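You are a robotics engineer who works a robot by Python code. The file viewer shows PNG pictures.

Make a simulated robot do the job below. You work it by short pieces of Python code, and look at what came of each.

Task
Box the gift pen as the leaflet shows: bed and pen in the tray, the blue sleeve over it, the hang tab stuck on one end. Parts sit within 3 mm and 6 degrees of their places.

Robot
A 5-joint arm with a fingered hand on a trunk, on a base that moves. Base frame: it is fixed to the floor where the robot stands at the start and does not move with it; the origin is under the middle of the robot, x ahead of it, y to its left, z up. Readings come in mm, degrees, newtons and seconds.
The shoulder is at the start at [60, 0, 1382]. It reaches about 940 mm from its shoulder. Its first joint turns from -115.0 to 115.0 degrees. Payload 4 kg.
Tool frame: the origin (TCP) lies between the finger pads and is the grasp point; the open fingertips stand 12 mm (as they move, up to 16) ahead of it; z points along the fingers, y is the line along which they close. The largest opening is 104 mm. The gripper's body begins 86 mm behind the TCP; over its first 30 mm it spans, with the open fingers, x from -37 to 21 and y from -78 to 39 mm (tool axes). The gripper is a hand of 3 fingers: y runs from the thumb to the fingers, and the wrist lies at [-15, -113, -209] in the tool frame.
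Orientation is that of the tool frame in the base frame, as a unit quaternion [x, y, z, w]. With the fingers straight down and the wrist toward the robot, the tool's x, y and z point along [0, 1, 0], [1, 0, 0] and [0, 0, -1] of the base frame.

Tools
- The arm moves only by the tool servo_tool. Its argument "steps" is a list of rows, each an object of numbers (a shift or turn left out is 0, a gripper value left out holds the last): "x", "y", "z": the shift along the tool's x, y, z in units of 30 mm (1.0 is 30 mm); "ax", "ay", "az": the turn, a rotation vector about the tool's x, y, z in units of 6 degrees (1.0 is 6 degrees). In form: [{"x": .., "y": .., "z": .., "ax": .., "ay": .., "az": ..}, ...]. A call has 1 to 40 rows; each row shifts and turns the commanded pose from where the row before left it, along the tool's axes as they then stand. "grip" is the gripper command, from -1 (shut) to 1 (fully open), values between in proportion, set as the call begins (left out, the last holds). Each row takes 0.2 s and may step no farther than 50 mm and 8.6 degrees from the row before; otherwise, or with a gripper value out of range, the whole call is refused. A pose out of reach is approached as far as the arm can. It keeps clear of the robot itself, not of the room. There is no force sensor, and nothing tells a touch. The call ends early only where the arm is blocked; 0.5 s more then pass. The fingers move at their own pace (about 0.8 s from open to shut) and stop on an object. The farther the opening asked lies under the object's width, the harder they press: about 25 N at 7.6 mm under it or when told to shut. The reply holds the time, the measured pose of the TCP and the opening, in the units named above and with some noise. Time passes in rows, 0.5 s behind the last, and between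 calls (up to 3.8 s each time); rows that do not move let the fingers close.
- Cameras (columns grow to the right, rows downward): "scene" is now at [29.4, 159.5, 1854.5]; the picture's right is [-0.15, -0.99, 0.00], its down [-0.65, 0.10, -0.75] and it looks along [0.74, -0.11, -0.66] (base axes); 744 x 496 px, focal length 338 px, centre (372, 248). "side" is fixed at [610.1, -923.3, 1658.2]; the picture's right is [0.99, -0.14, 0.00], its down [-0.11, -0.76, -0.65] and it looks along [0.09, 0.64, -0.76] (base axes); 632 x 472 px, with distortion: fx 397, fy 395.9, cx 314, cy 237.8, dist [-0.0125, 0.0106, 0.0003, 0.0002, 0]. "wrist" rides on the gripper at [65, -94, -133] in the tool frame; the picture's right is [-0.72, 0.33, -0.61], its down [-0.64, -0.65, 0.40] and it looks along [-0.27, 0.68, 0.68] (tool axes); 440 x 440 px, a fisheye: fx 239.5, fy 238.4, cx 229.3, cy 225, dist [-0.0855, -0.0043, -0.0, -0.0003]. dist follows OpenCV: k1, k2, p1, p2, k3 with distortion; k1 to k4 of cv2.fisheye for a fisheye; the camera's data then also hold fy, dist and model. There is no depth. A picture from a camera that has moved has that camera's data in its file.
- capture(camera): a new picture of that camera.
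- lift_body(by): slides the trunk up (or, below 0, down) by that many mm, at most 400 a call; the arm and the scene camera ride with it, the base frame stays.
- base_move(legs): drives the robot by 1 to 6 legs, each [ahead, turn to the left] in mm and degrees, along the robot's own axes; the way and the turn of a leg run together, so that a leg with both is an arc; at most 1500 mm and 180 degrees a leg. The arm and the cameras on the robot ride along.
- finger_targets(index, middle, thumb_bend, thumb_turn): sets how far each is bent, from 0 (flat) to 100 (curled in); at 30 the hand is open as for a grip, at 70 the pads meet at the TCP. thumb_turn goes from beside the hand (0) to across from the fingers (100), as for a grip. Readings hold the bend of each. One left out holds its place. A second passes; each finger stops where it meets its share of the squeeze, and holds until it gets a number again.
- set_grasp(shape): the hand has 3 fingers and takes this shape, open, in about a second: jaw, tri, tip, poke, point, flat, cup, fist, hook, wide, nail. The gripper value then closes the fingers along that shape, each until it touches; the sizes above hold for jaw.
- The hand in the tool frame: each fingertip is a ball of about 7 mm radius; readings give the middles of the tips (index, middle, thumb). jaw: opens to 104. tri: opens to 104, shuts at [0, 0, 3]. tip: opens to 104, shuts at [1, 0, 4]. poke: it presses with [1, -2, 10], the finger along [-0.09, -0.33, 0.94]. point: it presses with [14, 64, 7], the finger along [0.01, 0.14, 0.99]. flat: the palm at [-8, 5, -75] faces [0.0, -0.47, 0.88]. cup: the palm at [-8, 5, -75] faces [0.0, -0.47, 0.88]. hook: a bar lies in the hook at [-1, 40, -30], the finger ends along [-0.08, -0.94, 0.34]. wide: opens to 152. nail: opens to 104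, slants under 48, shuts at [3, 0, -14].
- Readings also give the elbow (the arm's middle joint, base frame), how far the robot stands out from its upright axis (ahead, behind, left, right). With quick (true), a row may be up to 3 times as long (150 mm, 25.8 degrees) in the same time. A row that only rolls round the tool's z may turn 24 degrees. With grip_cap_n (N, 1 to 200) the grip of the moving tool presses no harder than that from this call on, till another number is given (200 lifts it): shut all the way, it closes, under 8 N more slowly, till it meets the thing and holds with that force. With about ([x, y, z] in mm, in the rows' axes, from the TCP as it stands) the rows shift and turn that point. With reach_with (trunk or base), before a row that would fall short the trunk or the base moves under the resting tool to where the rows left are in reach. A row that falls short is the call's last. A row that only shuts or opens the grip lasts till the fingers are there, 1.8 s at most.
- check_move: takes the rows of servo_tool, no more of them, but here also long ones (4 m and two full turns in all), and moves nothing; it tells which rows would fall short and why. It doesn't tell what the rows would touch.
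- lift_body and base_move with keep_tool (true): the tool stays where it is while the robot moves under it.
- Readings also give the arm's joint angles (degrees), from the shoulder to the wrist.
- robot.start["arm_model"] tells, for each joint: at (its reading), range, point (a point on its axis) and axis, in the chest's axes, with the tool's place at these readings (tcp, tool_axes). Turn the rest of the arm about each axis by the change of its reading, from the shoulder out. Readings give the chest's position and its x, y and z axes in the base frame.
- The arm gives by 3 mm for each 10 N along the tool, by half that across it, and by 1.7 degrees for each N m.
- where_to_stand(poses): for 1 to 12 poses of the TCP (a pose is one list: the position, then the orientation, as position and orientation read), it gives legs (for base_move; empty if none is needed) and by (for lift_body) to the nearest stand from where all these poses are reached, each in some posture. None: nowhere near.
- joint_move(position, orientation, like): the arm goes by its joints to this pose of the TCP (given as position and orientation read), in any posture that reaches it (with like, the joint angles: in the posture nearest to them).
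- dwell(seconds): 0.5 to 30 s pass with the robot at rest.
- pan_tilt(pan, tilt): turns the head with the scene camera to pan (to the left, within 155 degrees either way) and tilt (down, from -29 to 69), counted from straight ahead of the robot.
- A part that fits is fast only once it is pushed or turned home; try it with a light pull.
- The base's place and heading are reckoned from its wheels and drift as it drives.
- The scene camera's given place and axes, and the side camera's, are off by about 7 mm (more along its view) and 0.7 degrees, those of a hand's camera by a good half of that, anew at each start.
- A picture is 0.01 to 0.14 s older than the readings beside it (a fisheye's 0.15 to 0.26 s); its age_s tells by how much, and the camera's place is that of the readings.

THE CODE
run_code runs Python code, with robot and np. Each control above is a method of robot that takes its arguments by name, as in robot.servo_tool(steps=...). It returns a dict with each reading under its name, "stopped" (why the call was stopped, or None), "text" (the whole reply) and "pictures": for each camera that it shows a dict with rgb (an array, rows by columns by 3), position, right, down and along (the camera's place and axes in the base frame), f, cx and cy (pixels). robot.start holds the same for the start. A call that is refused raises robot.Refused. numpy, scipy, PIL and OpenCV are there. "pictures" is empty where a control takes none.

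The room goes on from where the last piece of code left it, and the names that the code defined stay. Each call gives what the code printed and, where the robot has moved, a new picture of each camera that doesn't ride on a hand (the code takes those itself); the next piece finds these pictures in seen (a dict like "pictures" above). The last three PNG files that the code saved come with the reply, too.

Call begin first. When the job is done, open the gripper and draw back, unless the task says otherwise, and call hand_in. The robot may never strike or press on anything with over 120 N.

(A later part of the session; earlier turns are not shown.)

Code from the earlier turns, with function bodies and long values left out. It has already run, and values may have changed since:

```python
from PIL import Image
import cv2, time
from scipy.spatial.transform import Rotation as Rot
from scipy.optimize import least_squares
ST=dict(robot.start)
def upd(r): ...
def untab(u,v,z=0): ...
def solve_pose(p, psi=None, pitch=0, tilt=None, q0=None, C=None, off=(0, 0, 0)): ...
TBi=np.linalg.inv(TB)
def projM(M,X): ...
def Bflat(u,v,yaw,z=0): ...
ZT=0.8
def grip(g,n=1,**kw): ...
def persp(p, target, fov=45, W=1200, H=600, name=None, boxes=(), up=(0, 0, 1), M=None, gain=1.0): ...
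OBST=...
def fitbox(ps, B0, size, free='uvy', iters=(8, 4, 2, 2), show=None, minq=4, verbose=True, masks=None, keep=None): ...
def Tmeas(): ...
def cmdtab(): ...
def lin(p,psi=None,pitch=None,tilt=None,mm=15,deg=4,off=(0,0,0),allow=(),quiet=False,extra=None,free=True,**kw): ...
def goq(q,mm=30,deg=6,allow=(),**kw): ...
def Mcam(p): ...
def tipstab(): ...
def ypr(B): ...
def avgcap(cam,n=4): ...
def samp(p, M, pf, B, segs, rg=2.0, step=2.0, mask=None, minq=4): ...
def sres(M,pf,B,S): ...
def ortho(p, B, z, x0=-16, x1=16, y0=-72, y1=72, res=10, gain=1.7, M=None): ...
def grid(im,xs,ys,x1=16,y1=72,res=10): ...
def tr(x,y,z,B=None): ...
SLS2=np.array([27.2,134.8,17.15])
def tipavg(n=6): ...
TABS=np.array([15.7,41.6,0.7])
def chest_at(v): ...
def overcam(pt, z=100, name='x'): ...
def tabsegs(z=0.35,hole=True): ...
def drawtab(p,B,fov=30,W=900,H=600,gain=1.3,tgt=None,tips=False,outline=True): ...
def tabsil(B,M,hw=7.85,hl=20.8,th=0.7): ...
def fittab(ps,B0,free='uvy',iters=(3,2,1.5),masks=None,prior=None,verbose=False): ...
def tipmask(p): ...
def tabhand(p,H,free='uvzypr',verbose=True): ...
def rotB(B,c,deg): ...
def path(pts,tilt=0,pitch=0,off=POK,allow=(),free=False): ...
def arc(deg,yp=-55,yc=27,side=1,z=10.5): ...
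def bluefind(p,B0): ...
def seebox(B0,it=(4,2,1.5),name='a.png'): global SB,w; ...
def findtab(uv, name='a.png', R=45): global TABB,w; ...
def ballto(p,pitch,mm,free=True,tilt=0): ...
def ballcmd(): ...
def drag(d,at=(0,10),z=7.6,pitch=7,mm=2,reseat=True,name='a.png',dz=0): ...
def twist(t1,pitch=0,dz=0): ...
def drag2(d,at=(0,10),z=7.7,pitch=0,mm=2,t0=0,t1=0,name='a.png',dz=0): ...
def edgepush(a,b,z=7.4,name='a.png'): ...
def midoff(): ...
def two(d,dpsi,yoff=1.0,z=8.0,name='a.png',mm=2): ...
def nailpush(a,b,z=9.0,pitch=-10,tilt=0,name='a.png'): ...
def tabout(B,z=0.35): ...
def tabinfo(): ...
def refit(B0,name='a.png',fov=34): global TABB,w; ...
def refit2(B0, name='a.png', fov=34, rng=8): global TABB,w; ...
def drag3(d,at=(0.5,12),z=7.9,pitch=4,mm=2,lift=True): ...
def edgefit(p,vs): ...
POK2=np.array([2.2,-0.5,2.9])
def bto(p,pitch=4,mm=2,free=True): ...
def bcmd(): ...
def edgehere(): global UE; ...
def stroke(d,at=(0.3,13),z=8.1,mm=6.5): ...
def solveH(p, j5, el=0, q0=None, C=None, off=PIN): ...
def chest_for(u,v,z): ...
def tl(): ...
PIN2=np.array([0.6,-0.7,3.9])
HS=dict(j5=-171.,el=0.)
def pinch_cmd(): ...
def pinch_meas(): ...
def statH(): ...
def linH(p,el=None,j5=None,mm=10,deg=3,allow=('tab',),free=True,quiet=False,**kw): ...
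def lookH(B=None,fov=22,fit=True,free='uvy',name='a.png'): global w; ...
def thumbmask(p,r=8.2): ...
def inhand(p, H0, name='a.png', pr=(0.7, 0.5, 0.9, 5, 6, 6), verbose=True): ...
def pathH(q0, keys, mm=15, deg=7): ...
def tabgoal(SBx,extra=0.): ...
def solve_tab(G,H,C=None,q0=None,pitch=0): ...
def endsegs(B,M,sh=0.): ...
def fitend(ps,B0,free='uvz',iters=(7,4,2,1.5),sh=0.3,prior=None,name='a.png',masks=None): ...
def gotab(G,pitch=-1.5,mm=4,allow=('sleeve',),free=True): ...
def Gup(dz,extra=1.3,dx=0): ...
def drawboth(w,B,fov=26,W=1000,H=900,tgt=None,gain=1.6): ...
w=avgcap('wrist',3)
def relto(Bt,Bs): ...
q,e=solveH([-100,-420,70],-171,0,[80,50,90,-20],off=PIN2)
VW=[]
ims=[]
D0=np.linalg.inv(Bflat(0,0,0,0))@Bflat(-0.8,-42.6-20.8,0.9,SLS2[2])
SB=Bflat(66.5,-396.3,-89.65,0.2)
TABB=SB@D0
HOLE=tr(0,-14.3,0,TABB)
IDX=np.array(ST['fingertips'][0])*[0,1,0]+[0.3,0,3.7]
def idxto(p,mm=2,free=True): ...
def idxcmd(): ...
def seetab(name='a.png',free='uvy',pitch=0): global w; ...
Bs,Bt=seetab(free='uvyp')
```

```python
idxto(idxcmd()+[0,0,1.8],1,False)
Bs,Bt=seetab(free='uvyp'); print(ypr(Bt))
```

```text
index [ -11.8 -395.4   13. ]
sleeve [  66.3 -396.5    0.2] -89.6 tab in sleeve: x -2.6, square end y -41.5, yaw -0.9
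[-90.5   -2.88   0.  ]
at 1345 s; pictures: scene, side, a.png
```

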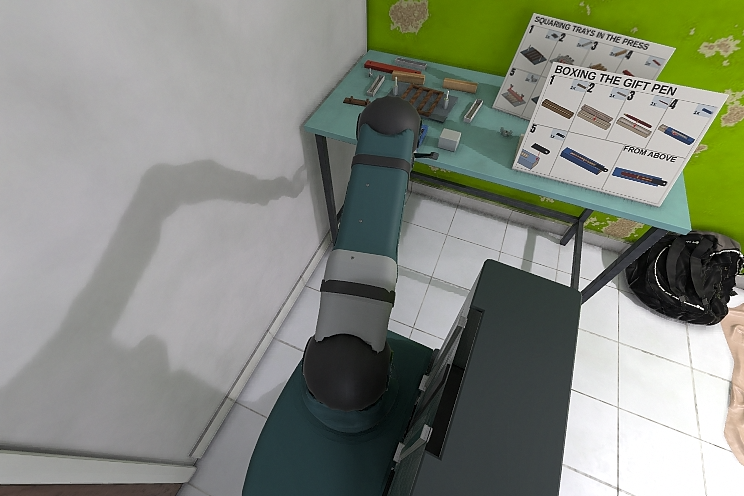

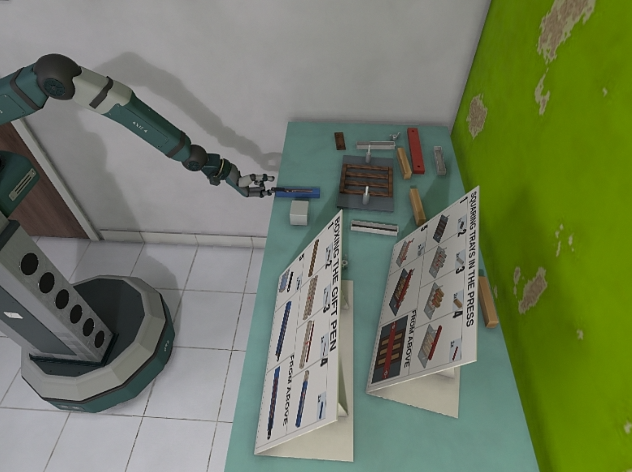

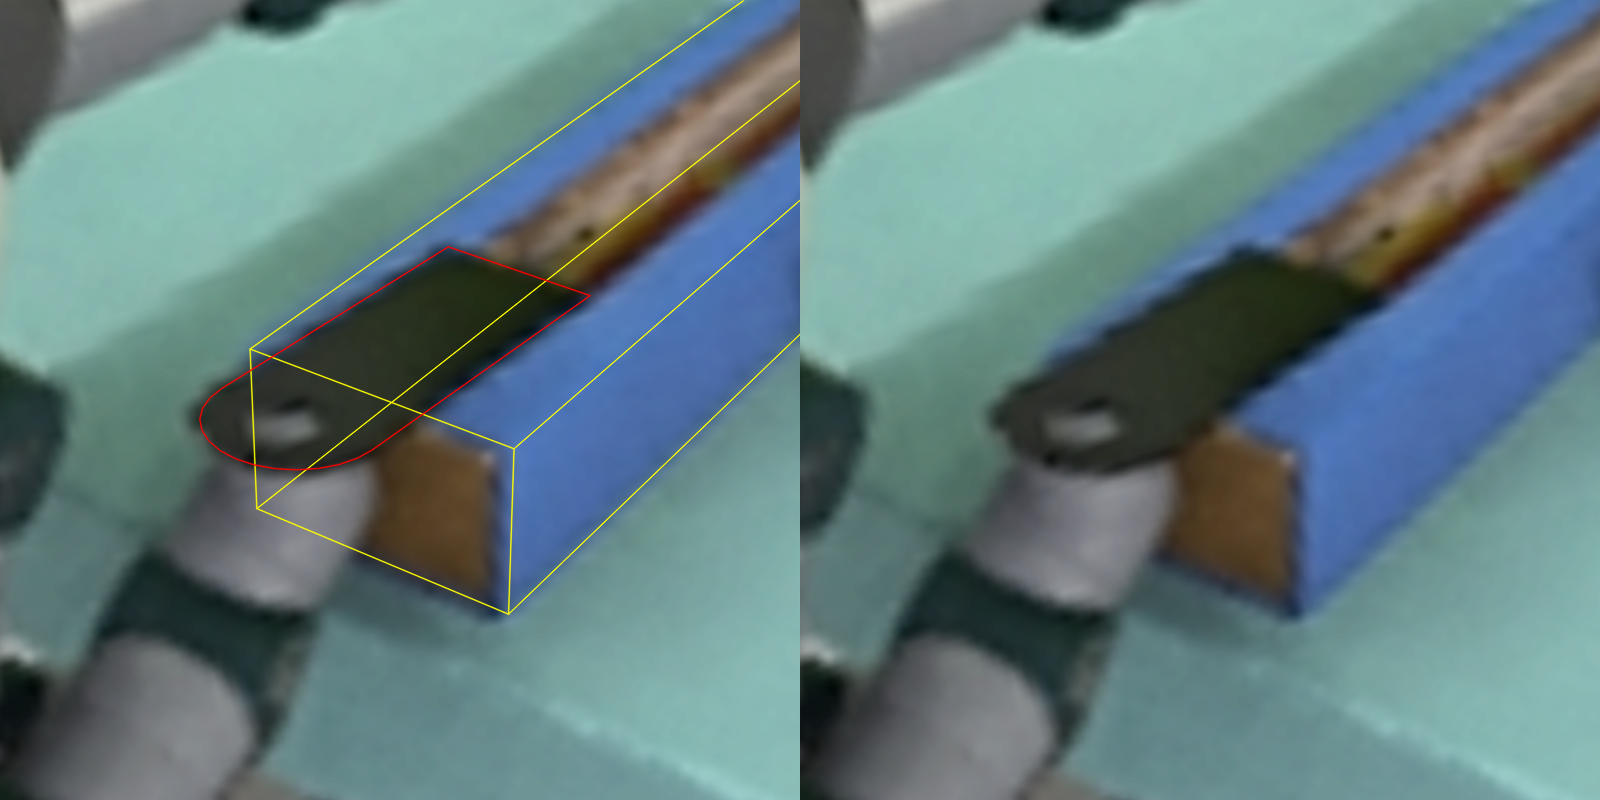

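```python
def fitlift(w,Bs,D,verbose=True):
    M=Mcam(w); mk=thumbmask(w); sq=tr(0,20.8,0,D); x=np.array([sq[0],sq[1],ypr(D)[0],-2.])
    def BB(x):
        B=np.eye(4); B[:3,:3]=Rot.from_euler('ZX',[x[2],x[3]],degrees=True).as_matrix(); B[:3,3]=np.array([x[0],x[1],SLS2[2]])-B[:3,1]*20.8; return Bs@B
    for rg in (3,2,1.5):
        B=BB(x); S=samp(w,M,projM,B,tabsil(B,M),rg,2.,mk)
        x=least_squares(lambda x:(lambda e:np.sign(e)*np.sqrt(np.log1p(e*e)))(sres(M,projM,BB(x),S)/.3),x).x
    print('square end x %.1f y %.1f yaw %.1f pitch %.1f'%tuple(x),'hole x %.1f'%tr(0,-14.3,0,np.linalg.inv(Bs)@BB(x))[0]); return BB(x)
Bt=fitlift(w,Bs,D0)
idxto(idxcmd()+[-1.8,-1.0,0],0.7,False)
Bs,Bt=seetab(free='uvyp'); Bt=fitlift(w,Bs,D0)
```

```text
square end x -1.4 y -43.1 yaw -0.2 pitch -3.4 hole x -1.5
index [ -13.1 -396.5   13.5]
sleeve [  67.1 -395.5    0.2] -89.7 tab in sleeve: x -1.7, square end y -42.3, yaw 0.5
square end x -1.4 y -43.3 yaw 1.0 pitch -2.1 hole x -0.8
at 1346 s; pictures: scene, side, a.png
```

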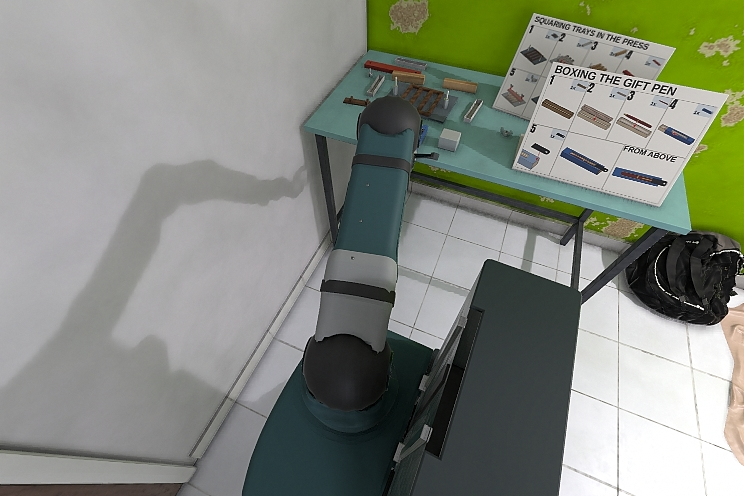

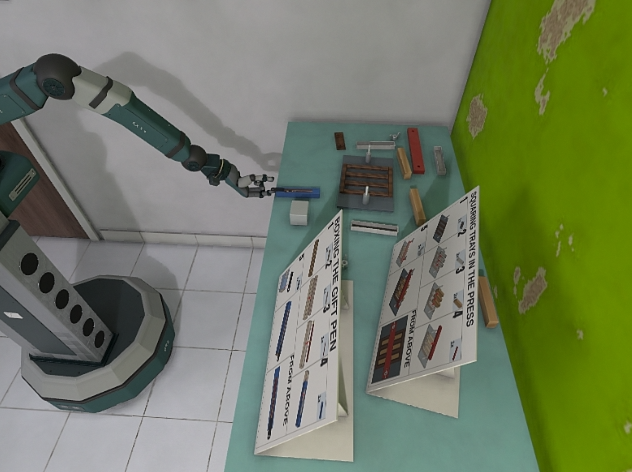

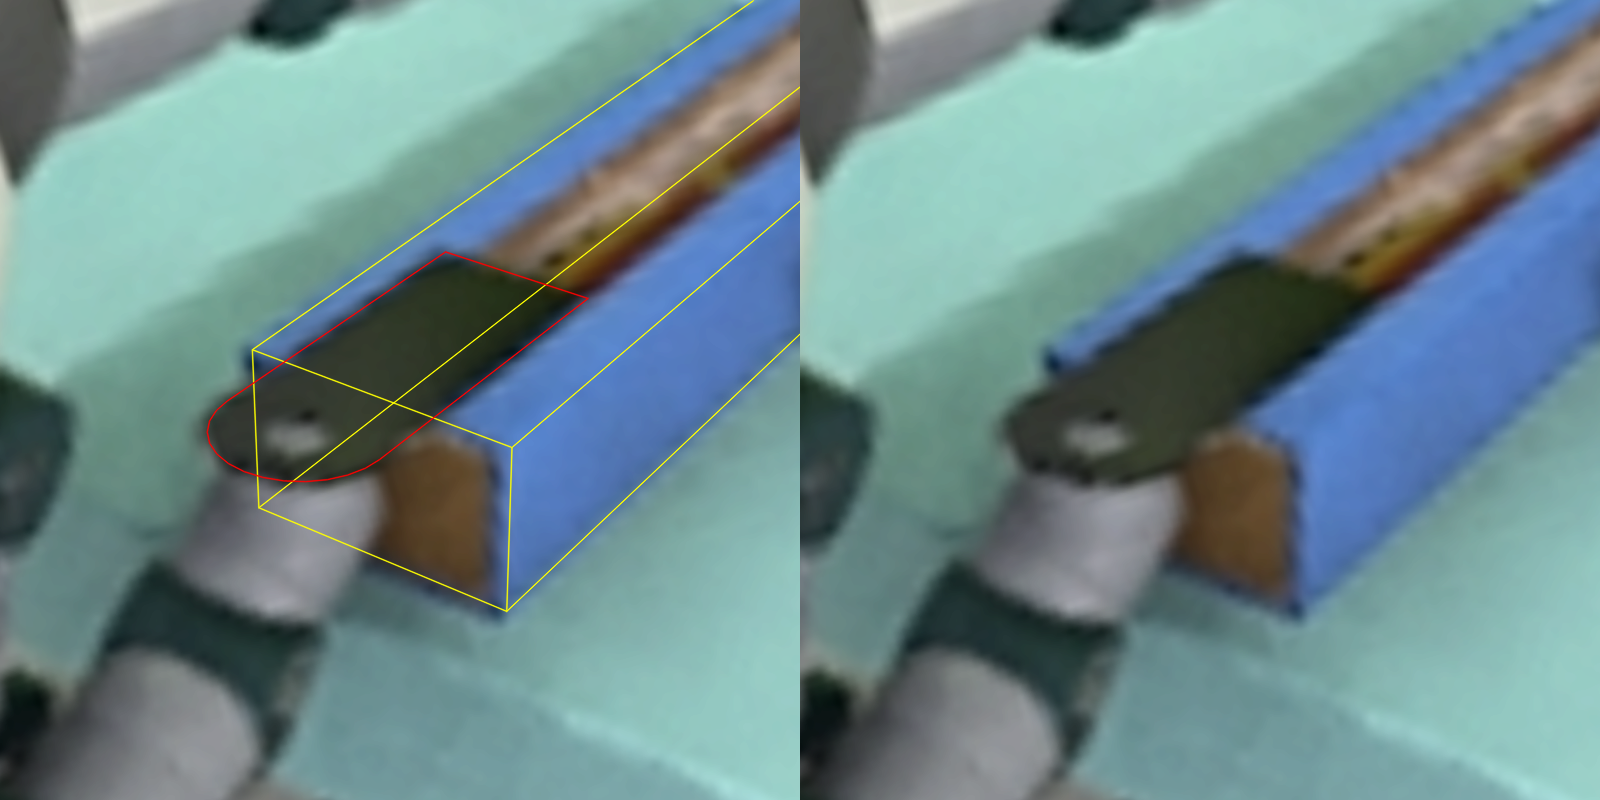

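```python
idxto(idxcmd()+[-1.5,-0.5,0.3],0.7,False)
Bs,Bt=seetab(free='uvyp'); Bt=fitlift(w,Bs,D0)
```

```text
index [ -15.8 -397.4   13.2]
sleeve [  67.3 -396.     0.2] -89.6 tab in sleeve: x -1.8, square end y -43.0, yaw 0.8
square end x -1.3 y -44.4 yaw 1.4 pitch -2.9 hole x -0.4
at 1348 s; pictures: scene, side, a.png
```

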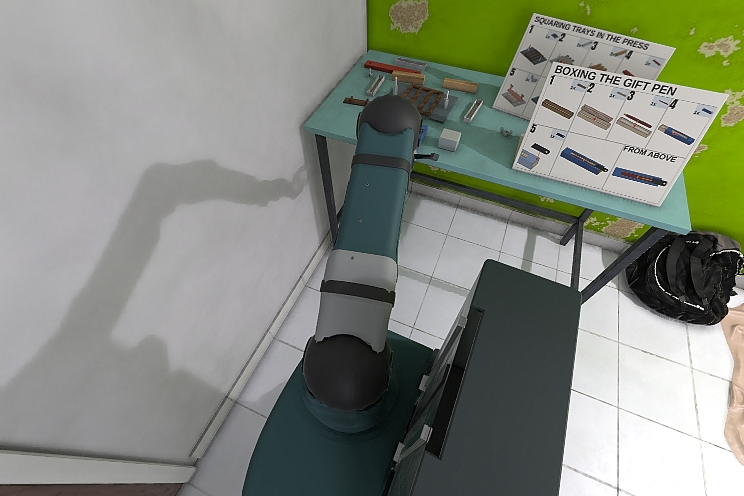

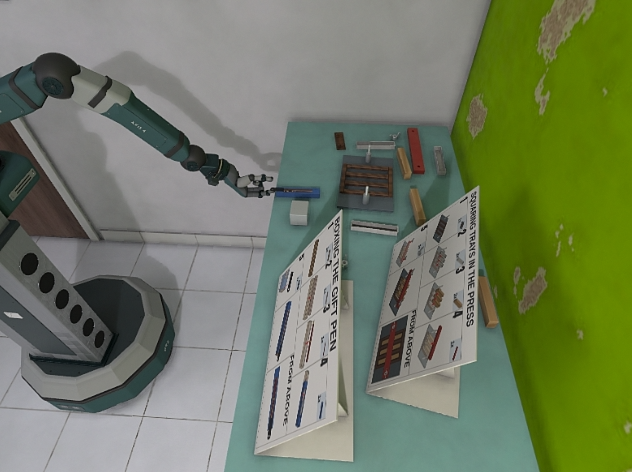

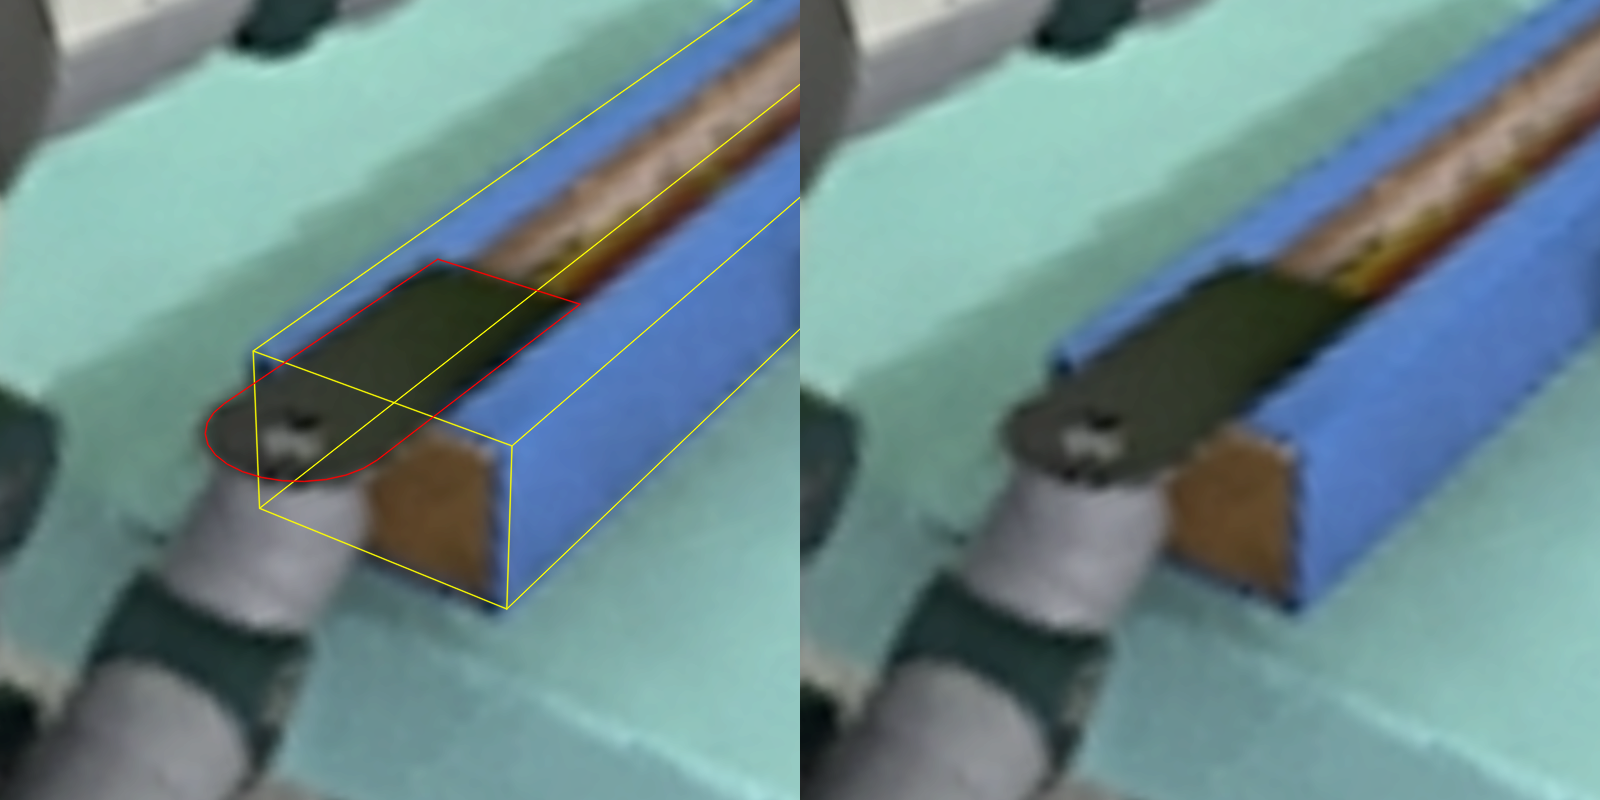

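```python
TABB=SB@Bflat(-0.8,-44.4-20.8,1.4,SLS2[2]); D1=np.linalg.inv(SB)@TABB
for k in range(2):
    idxto(idxcmd()+[0,0,-2.4],0.8,False); Bs,Bt=seetab(free='uvy'); Bl=fitlift(w,Bs,D1)
    if ypr(Bl)[1]>3: break
```

```text
index [ -15.9 -396.7   10.1]
sleeve [  65.9 -395.7    0.2] -89.6 tab in sleeve: x -0.5, square end y -44.6, yaw 3.0
square end x -1.6 y -44.2 yaw 2.5 pitch 0.6 hole x -0.1
index [ -15.3 -398.1    9. ]
sleeve [  67.  -395.6    0.2] -89.6 tab in sleeve: x -0.4, square end y -45.0, yaw 3.1
square end x -1.6 y -44.7 yaw 2.8 pitch 0.5 hole x 0.1
at 1351 s; pictures: scene, side, a.png
```

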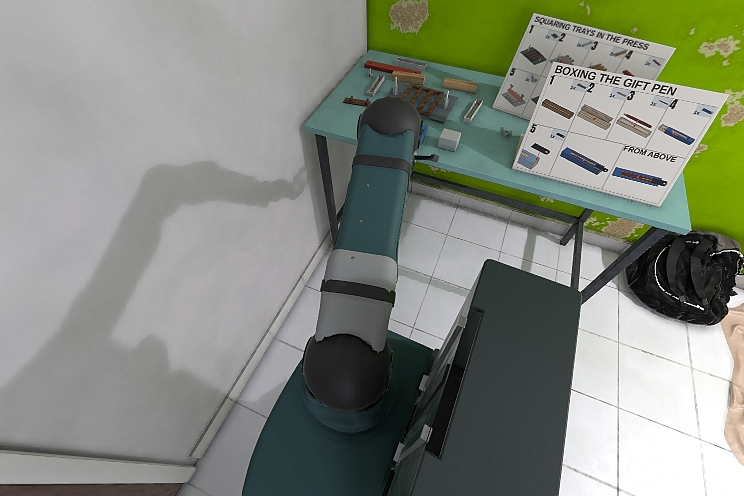

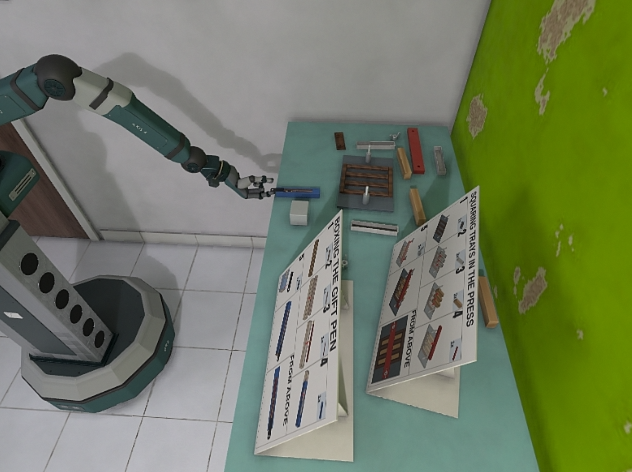

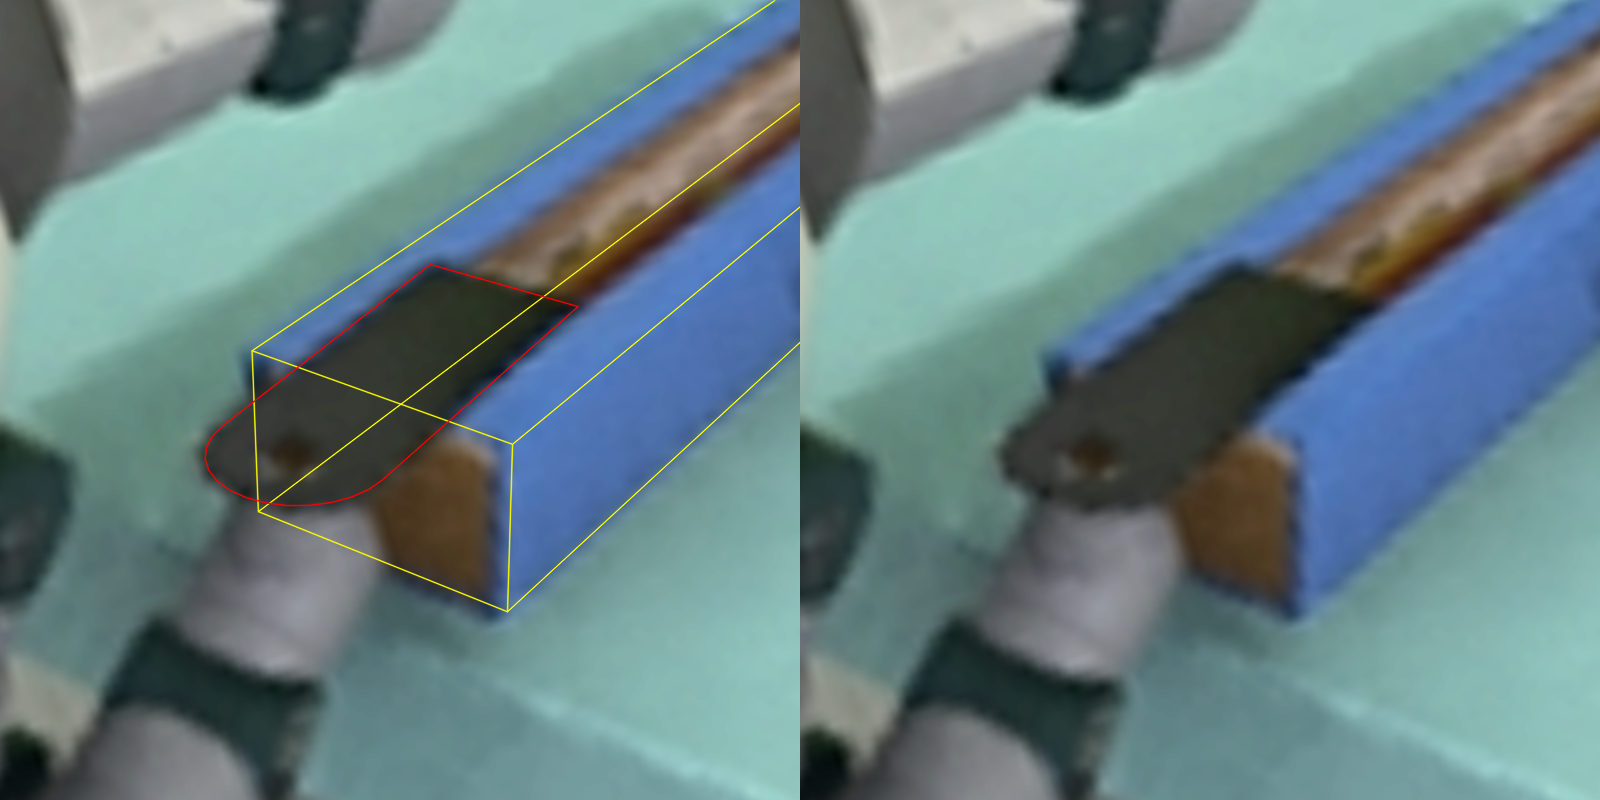

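```python
p=idxcmd(); print(p)
idxto(p+[0.6,0,1.2],0.8,False); idxto(p+[0.6,0,4.3],0.8,False); Bs,Bt=seetab(free='uvy'); Bl=fitlift(w,Bs,D1)
hx=tr(0,-14.3,0,np.linalg.inv(Bs)@Bl)[0]; dv=float(np.clip(hx+1.1,0,1.3)); print('shift left',dv)
idxto(idxcmd()+[0,dv,0],0.6,False); Bs,Bt=seetab(free='uvy'); Bl=fitlift(w,Bs,D1)
```

```text
[ -15.24 -397.69    9.02]
index [ -14.1 -398.6   10. ]
index [ -14.9 -397.    13.6]
sleeve [  67.7 -395.     0.2] -89.5 tab in sleeve: x -1.5, square end y -43.0, yaw -0.5
square end x -1.4 y -45.1 yaw 2.2 pitch -2.6 hole x -0.0
shift left 1.0770835532267347
index [ -15.  -396.8   13.6]
sleeve [  65.8 -396.7    0.2] -89.7 tab in sleeve: x -1.8, square end y -42.9, yaw -1.5
square end x -1.4 y -45.1 yaw 1.3 pitch -2.8 hole x -0.6
at 1355 s; pictures: scene, side, a.png
```

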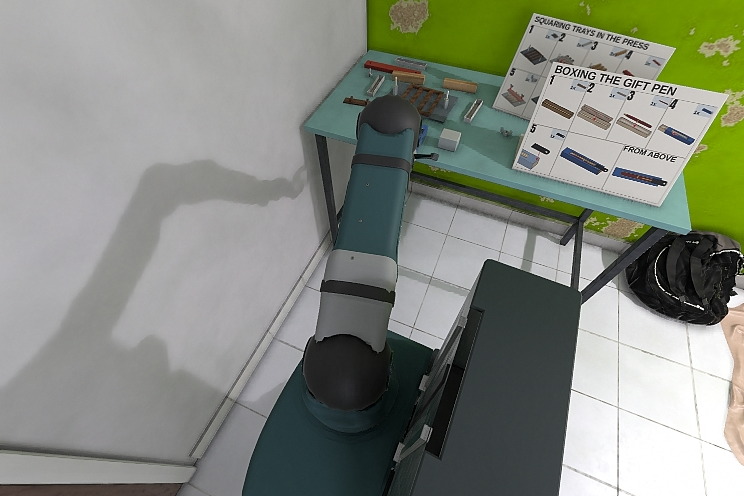

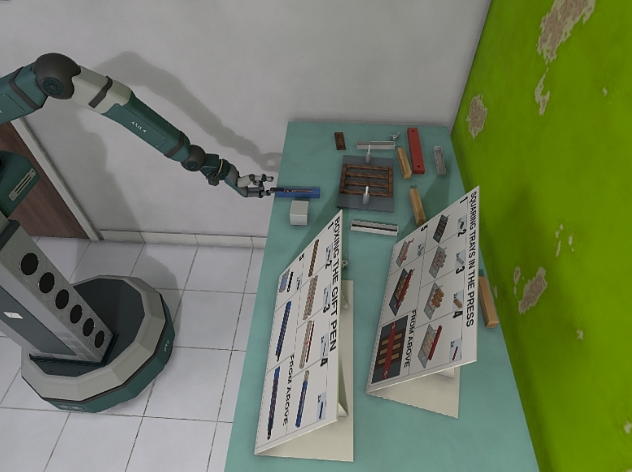

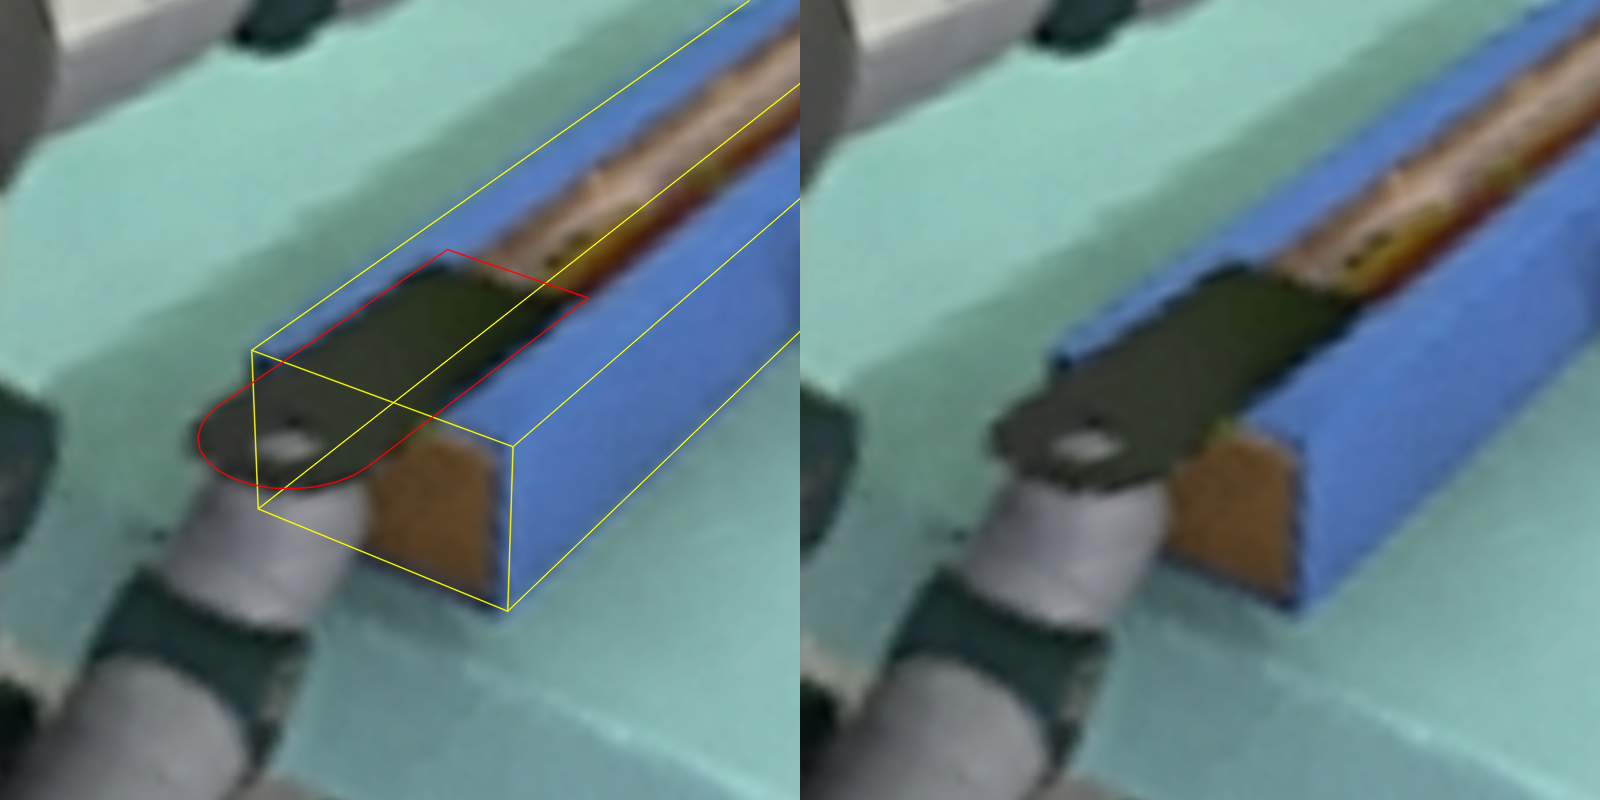

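```python
D1=Bflat(-0.9,-45-20.8,1.3,SLS2[2]); TABB=SB@D1
for k in range(2):
    idxto(idxcmd()+([0.3,0.5,-2.4] if k==0 else [0,0,-2.4]),0.8,False); Bs,Bt=seetab(free='uvy'); Bl=fitlift(w,Bs,D1)
    if ypr(Bl)[1]>3: break
```

```text
index [ -13.1 -395.4   10.3]
sleeve [  68.2 -394.8    0.2] -89.5 tab in sleeve: x -1.1, square end y -44.4, yaw 1.2
square end x -1.6 y -44.0 yaw 0.3 pitch 1.1 hole x -1.4
index [ -13.5 -396.1    9. ]
sleeve [  66.7 -395.2    0.2] -89.7 tab in sleeve: x -0.9, square end y -44.3, yaw 1.5
square end x -1.5 y -43.8 yaw 0.7 pitch 1.1 hole x -1.1
at 1359 s; pictures: scene, side, a.png
```

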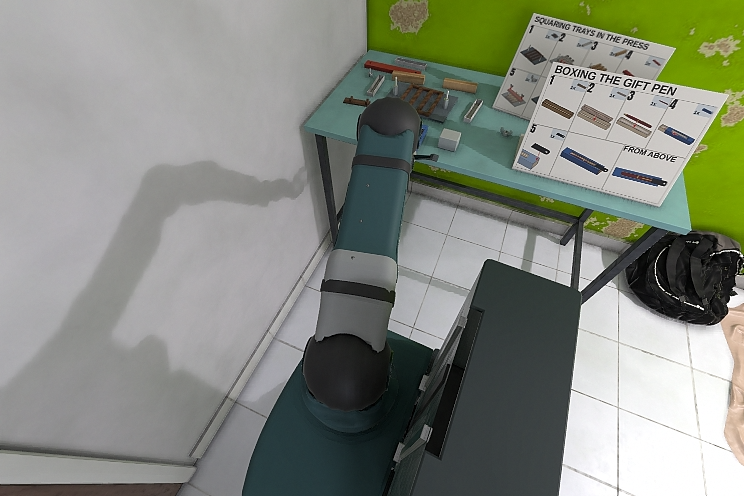

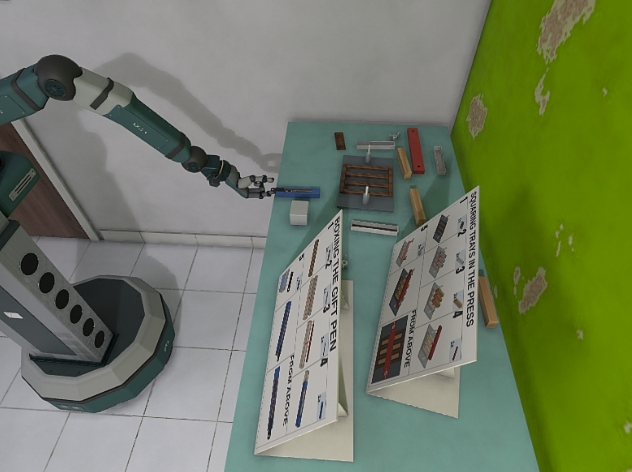

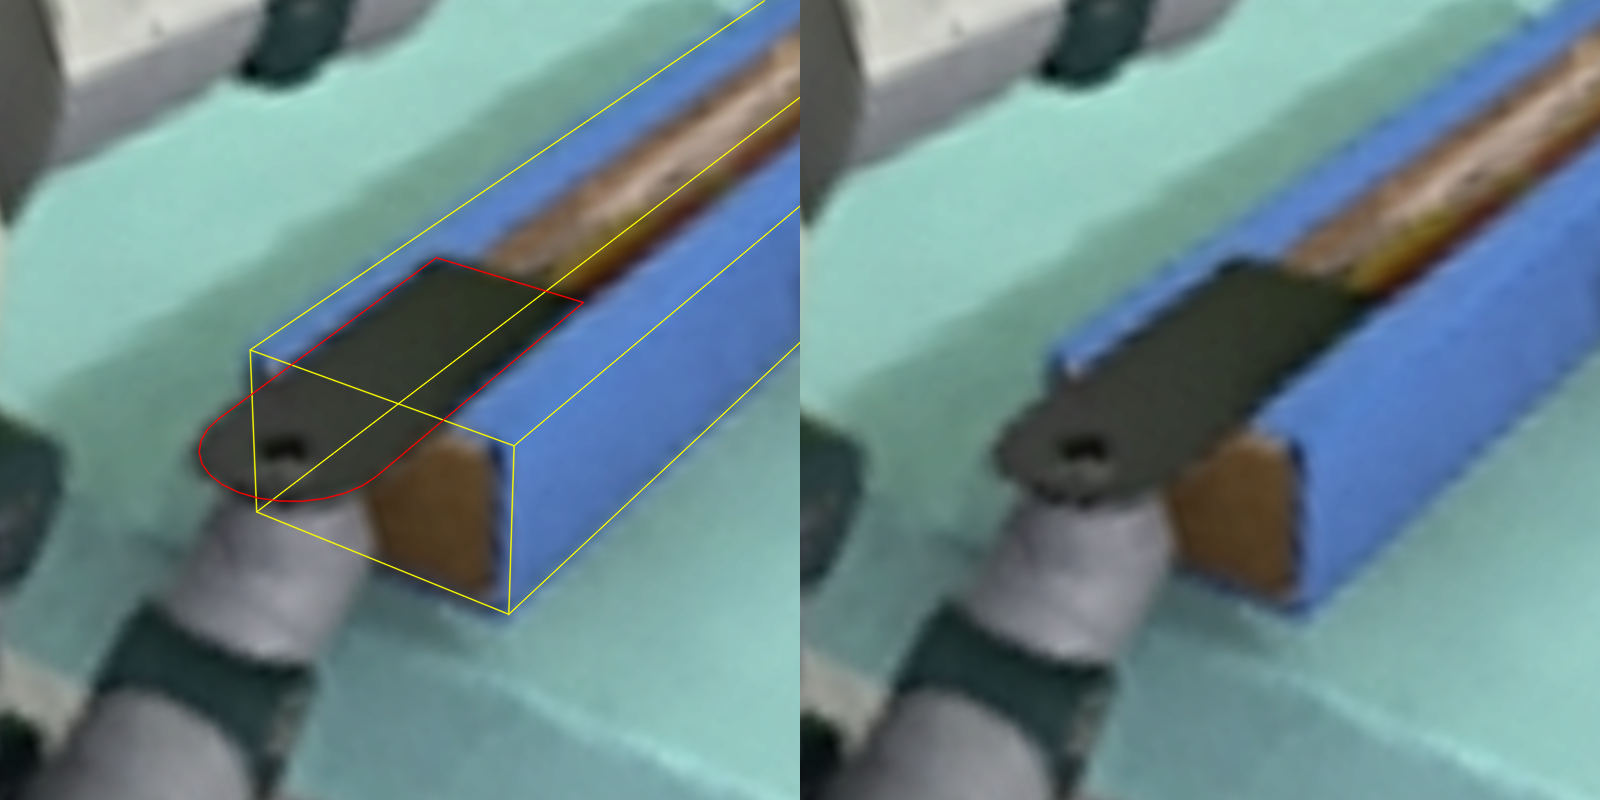

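```python
TABB=SB@Bflat(-0.9,-44.5-20.8,1.4,SLS2[2]); OBST['tab']=(TABB,TABS)
p=idxcmd(); idxto(p+[-4,0,-2.5],1.2,False); idxto(p+[-14,-1,-5],3); idxto(p+[-45,-5,-3],8)
linH([-110,-430,80],mm=15,allow=())
q,s,e=solve_pose(untab(-90,-430,110),tilt=0,pitch=-14,off=POK2,q0=[80,45,95,-10,0]); print(q,e); goq(q,mm=25,deg=7)
upd(robot.set_grasp(shape='poke')); upd(robot.servo_tool(steps=[{}],grip_cap_n=200)); print(ST['fingertips'],ST['bend'])
lin([28,-435,58],tilt=0,pitch=-8,off=POK2,mm=15)
def seetop(name='a.png',nb='b.png'):
    global w
    upd(robot.dwell(seconds=0.5)); w=avgcap('wrist',3)
    Bs,_=fitbox([w],SB,SLS2,iters=(4,2,1.5)); Bt=fittab([w],Bs@np.linalg.inv(SB)@TABB,'uvy',iters=(3,2,1.5)); relto(Bt,Bs)
    im=persp(w,tr(0,-50,17,Bs),36,1100,800,boxes=[(Bs,SLS2)],gain=1.6); c=persp.pj(tabout(Bt)); cv2.polylines(im,[(c*16).astype(np.int32)],False,(255,0,0),1,cv2.LINE_AA,4); Image.fromarray(im).save(name)
    if nb: Image.fromarray(grid(ortho(w,Bs,SLS2[2],-20,20,-95,72,res=10,gain=1.8),[-13.6,0,13.6],[-67.4,-45.1,67.4],x1=20,y1=72)).save(nb)
    return Bs,Bt
SB=Bflat(66,-396.8,-89.6,ZT); TABB=SB@Bflat(-0.9,-44.5-20.8,1.4,SLS2[2]); Bs,Bt=seetop()
```

```text
index [ -19.  -396.1    5.2]
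index [ -28.1 -396.9    4.9]
index [ -59.2 -399.8    5.8]
t 1363.8 pinch [-110.6 -427.9   78.8] cmd [-110.1 -429.6   79.8] az 6.0 el 0.3 roll -7.2 q [  76.3   46.8  108.2  -28.6 -171. ]
[80.02 42.27 93.83 -7.1  -0.  ] 5.239820730636228e-13
t 1369.1 tcp [ -88.78 -434.33  114.03] ang [  7.49 -13.68  -0.01] | cmd [ -88.78 -434.33  114.03] q [80.2 42.3 93.4 -6.4  0. ] gap 35.3
[[1.9, 0.0, 2.4], [-8.4, -3.6, -45.9], [6.8, -2.5, -40.7]] [71.0, 92.0, 100.0, 100.0]
t 1373.6 tcp [  27.77 -437.47   60.07] ang [ 6.01 -8.18  0.12] | cmd [  28.05 -437.32   60.5 ] q [81.5 69.  48.  17.8  0.2] gap 0.1
fit [  65.86 -396.61    0.8 ] yaw,pitch,roll [-89.48   0.     0.  ] size [ 27.2  134.8   17.15] n 149 med|e| 0.19
tab in sleeve: x -0.6, square end y -44.6, yaw 1.7
at 1374 s; pictures: scene, side, a.png, b.png
```

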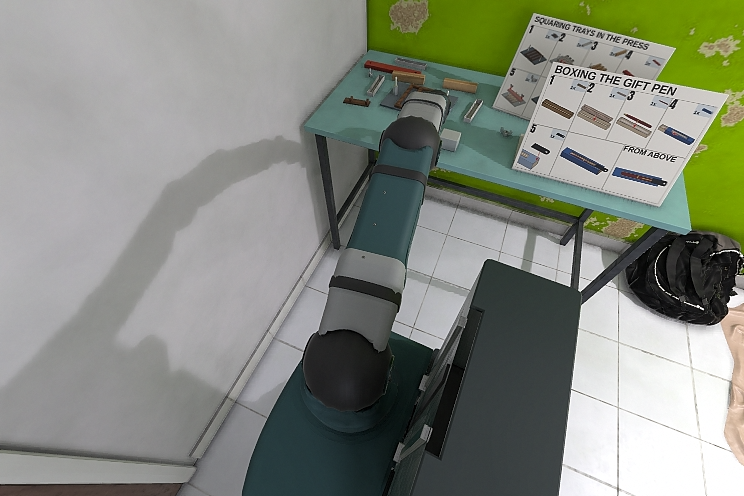

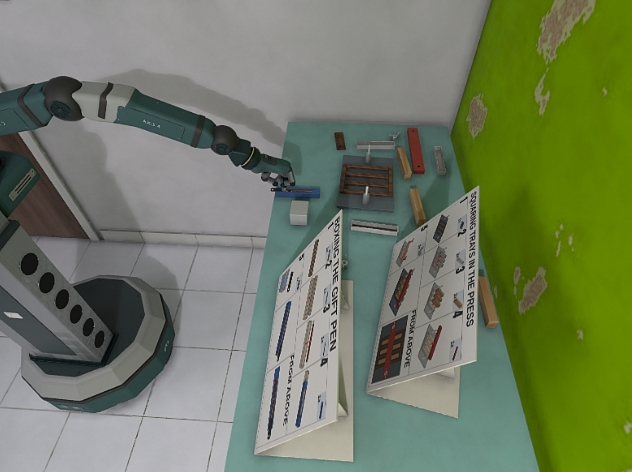

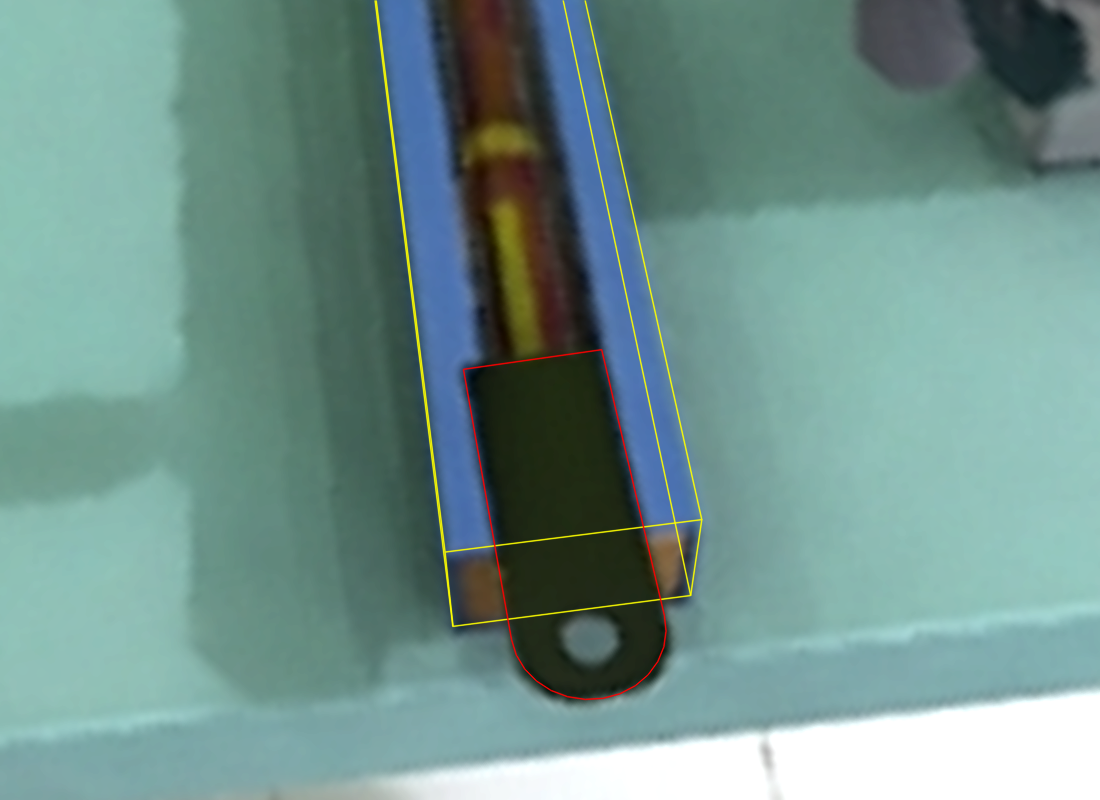

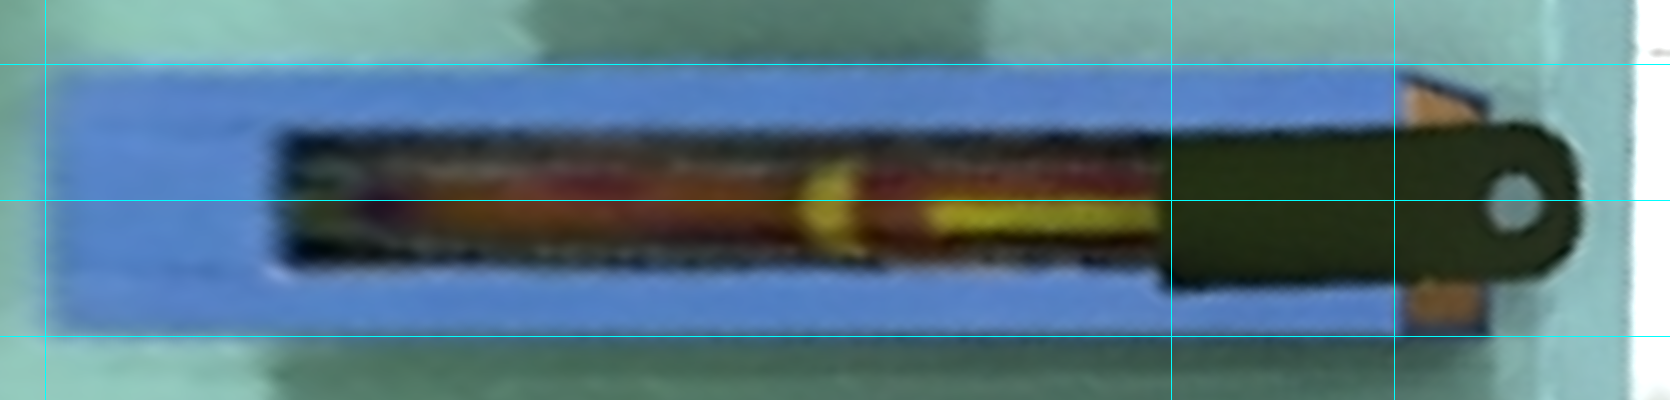

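```python
SB=Bs.copy(); TABB=Bt.copy(); OBST['sleeve']=(SB,SLS2); OBST['tab']=(TABB,TABS)
POK3=np.array([1.9,0,2.6]); PT=tr(0,9,0.7,TABB); print(PT)
def pto(p,mm=2,free=True,pitch=-15): lin(p,tilt=0,pitch=pitch,off=POK3,mm=mm,allow=('tab','sleeve'),free=free,quiet=True); T=TBi@Tmeas(); print('ball',tipstab()[0].round(1),'rigid',(T[:3,3]+T[:3,:3]@POK3).round(1),'cmd',np.round(p,1),ST['fingertips'][0])
pto(PT+[0,0,26],mm=8); pto(PT+[0,0,12],mm=3)
def seepress(name='a.png'):
    global w
    upd(robot.dwell(seconds=0.5)); w=avgcap('wrist',2); mk=tipmask(w)|thumbmask(w)
    Bs,_=fitbox([w],SB,SLS2,iters=(3,2,1.5)); Bt=fittab([w],Bs@np.linalg.inv(SB)@TABB,'uvy',iters=(2,1.5,1.5),masks=[mk]); relto(Bt,Bs); print('ball in tab',((tipstab()[0]-Bt[:3,3])@Bt[:3,:3]).round(1))
    Image.fromarray(np.hstack([drawtab(w,Bt,26,800,800,gain=1.6,tips=True),drawtab(w,Bt,26,800,800,gain=1.6,outline=False)])).save(name); return Bs,Bt
Bs,Bt=seepress()
```

```text
[   9.51 -396.25   18.65]
ball [  10.1 -394.6   44.1] rigid [   9.6 -395.5   44.9] cmd [   9.5 -396.2   44.6] [2.7, 0.5, 3.5]
ball [  10.3 -394.8   30.1] rigid [   9.7 -395.7   30.8] cmd [   9.5 -396.2   30.6] [2.7, 0.5, 3.5]
fit [  64.22 -396.11    0.8 ] yaw,pitch,roll [-89.56   0.     0.  ] size [ 27.2  134.8   17.15] n 96 med|e| 0.24
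tab in sleeve: x -0.3, square end y -44.2, yaw 2.2
ball in tab [-1.  11.2 12.2]
at 1378 s; pictures: scene, side, a.png
```

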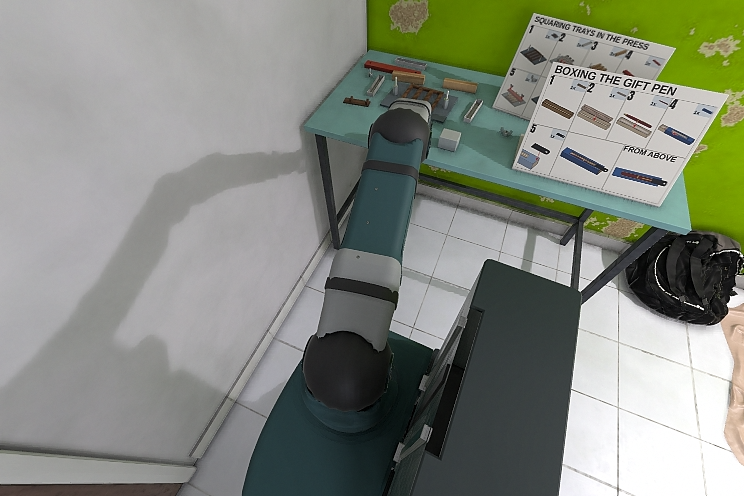

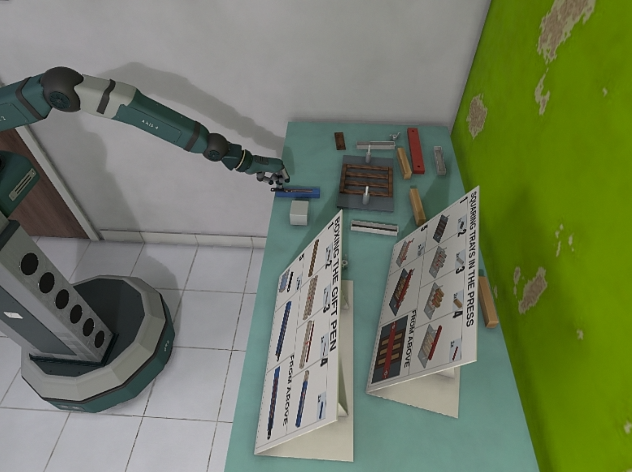

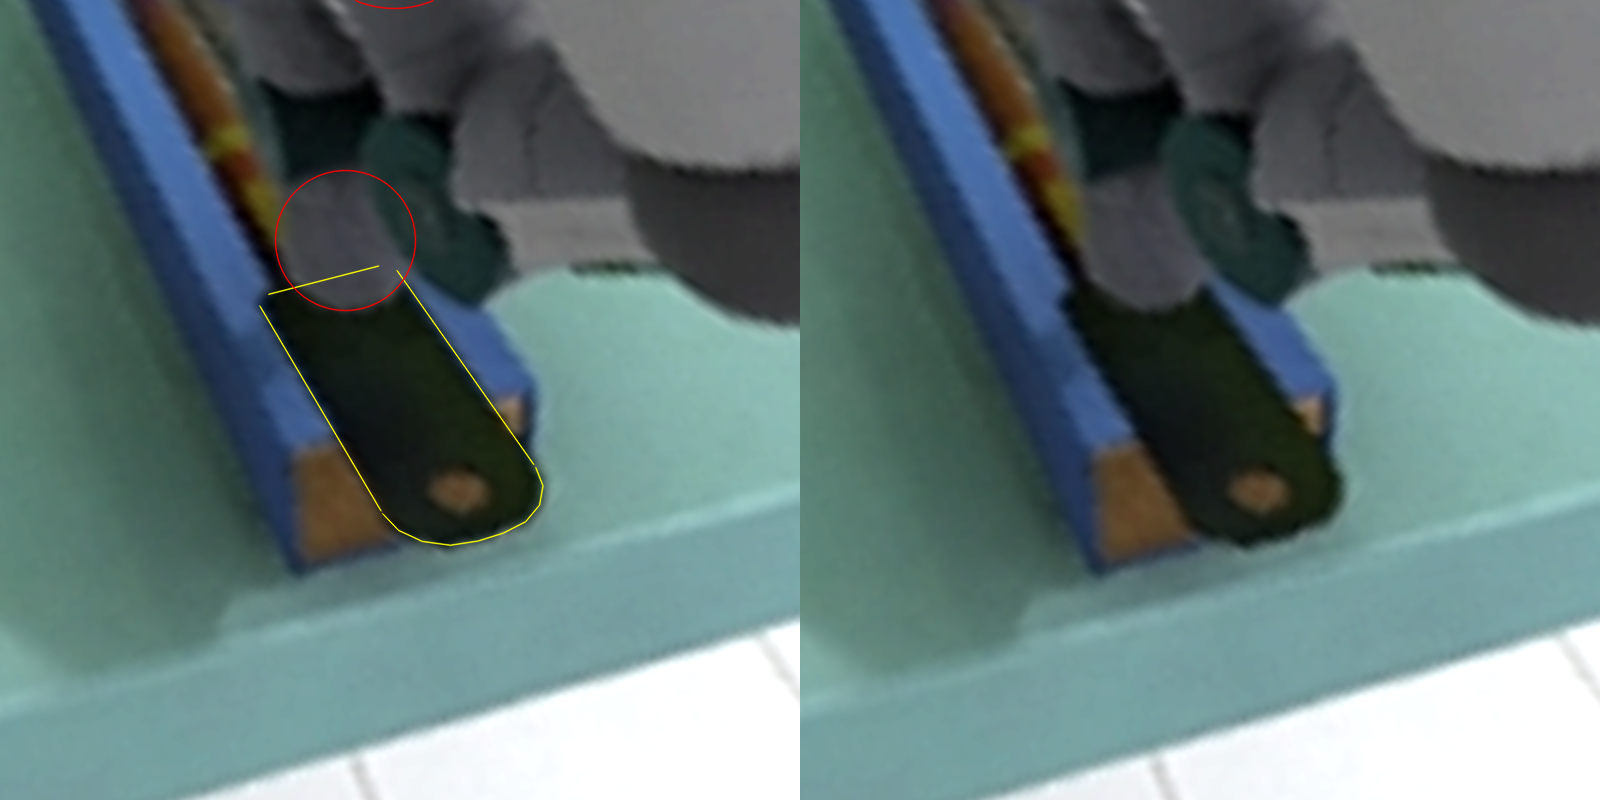

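```python
PT=PT+[-1.4,-0.7,0]
pto(PT+[0,0,10.5],mm=1.5,free=False)
pto(PT+[0,0,4.2],mm=1.3,free=False)
Bs,Bt=seepress(); print(tipstab()[0],ST['fingertips'][0],ST['bend'])
```

```text
ball [  10.1 -394.8   28.9] rigid [   9.5 -395.7   29.7] cmd [   8.1 -396.9   29.1] [2.7, 0.5, 3.5]
ball [   9.5 -396.6   25.7] rigid [   9.3 -396.7   25.9] cmd [   8.1 -396.9   22.8] [2.0, 0.2, 2.8]
fit [  65.77 -396.83    0.8 ] yaw,pitch,roll [-89.55   0.     0.  ] size [ 27.2  134.8   17.15] n 94 med|e| 0.2
tab in sleeve: x -0.2, square end y -44.2, yaw 2.3
ball in tab [-0.2  8.7  7.7]
[   9.47 -396.48   25.7 ] [2.0, 0.2, 2.8] [71.0, 92.0, 100.0, 100.0]
at 1380 s; pictures: scene, side, a.png
```

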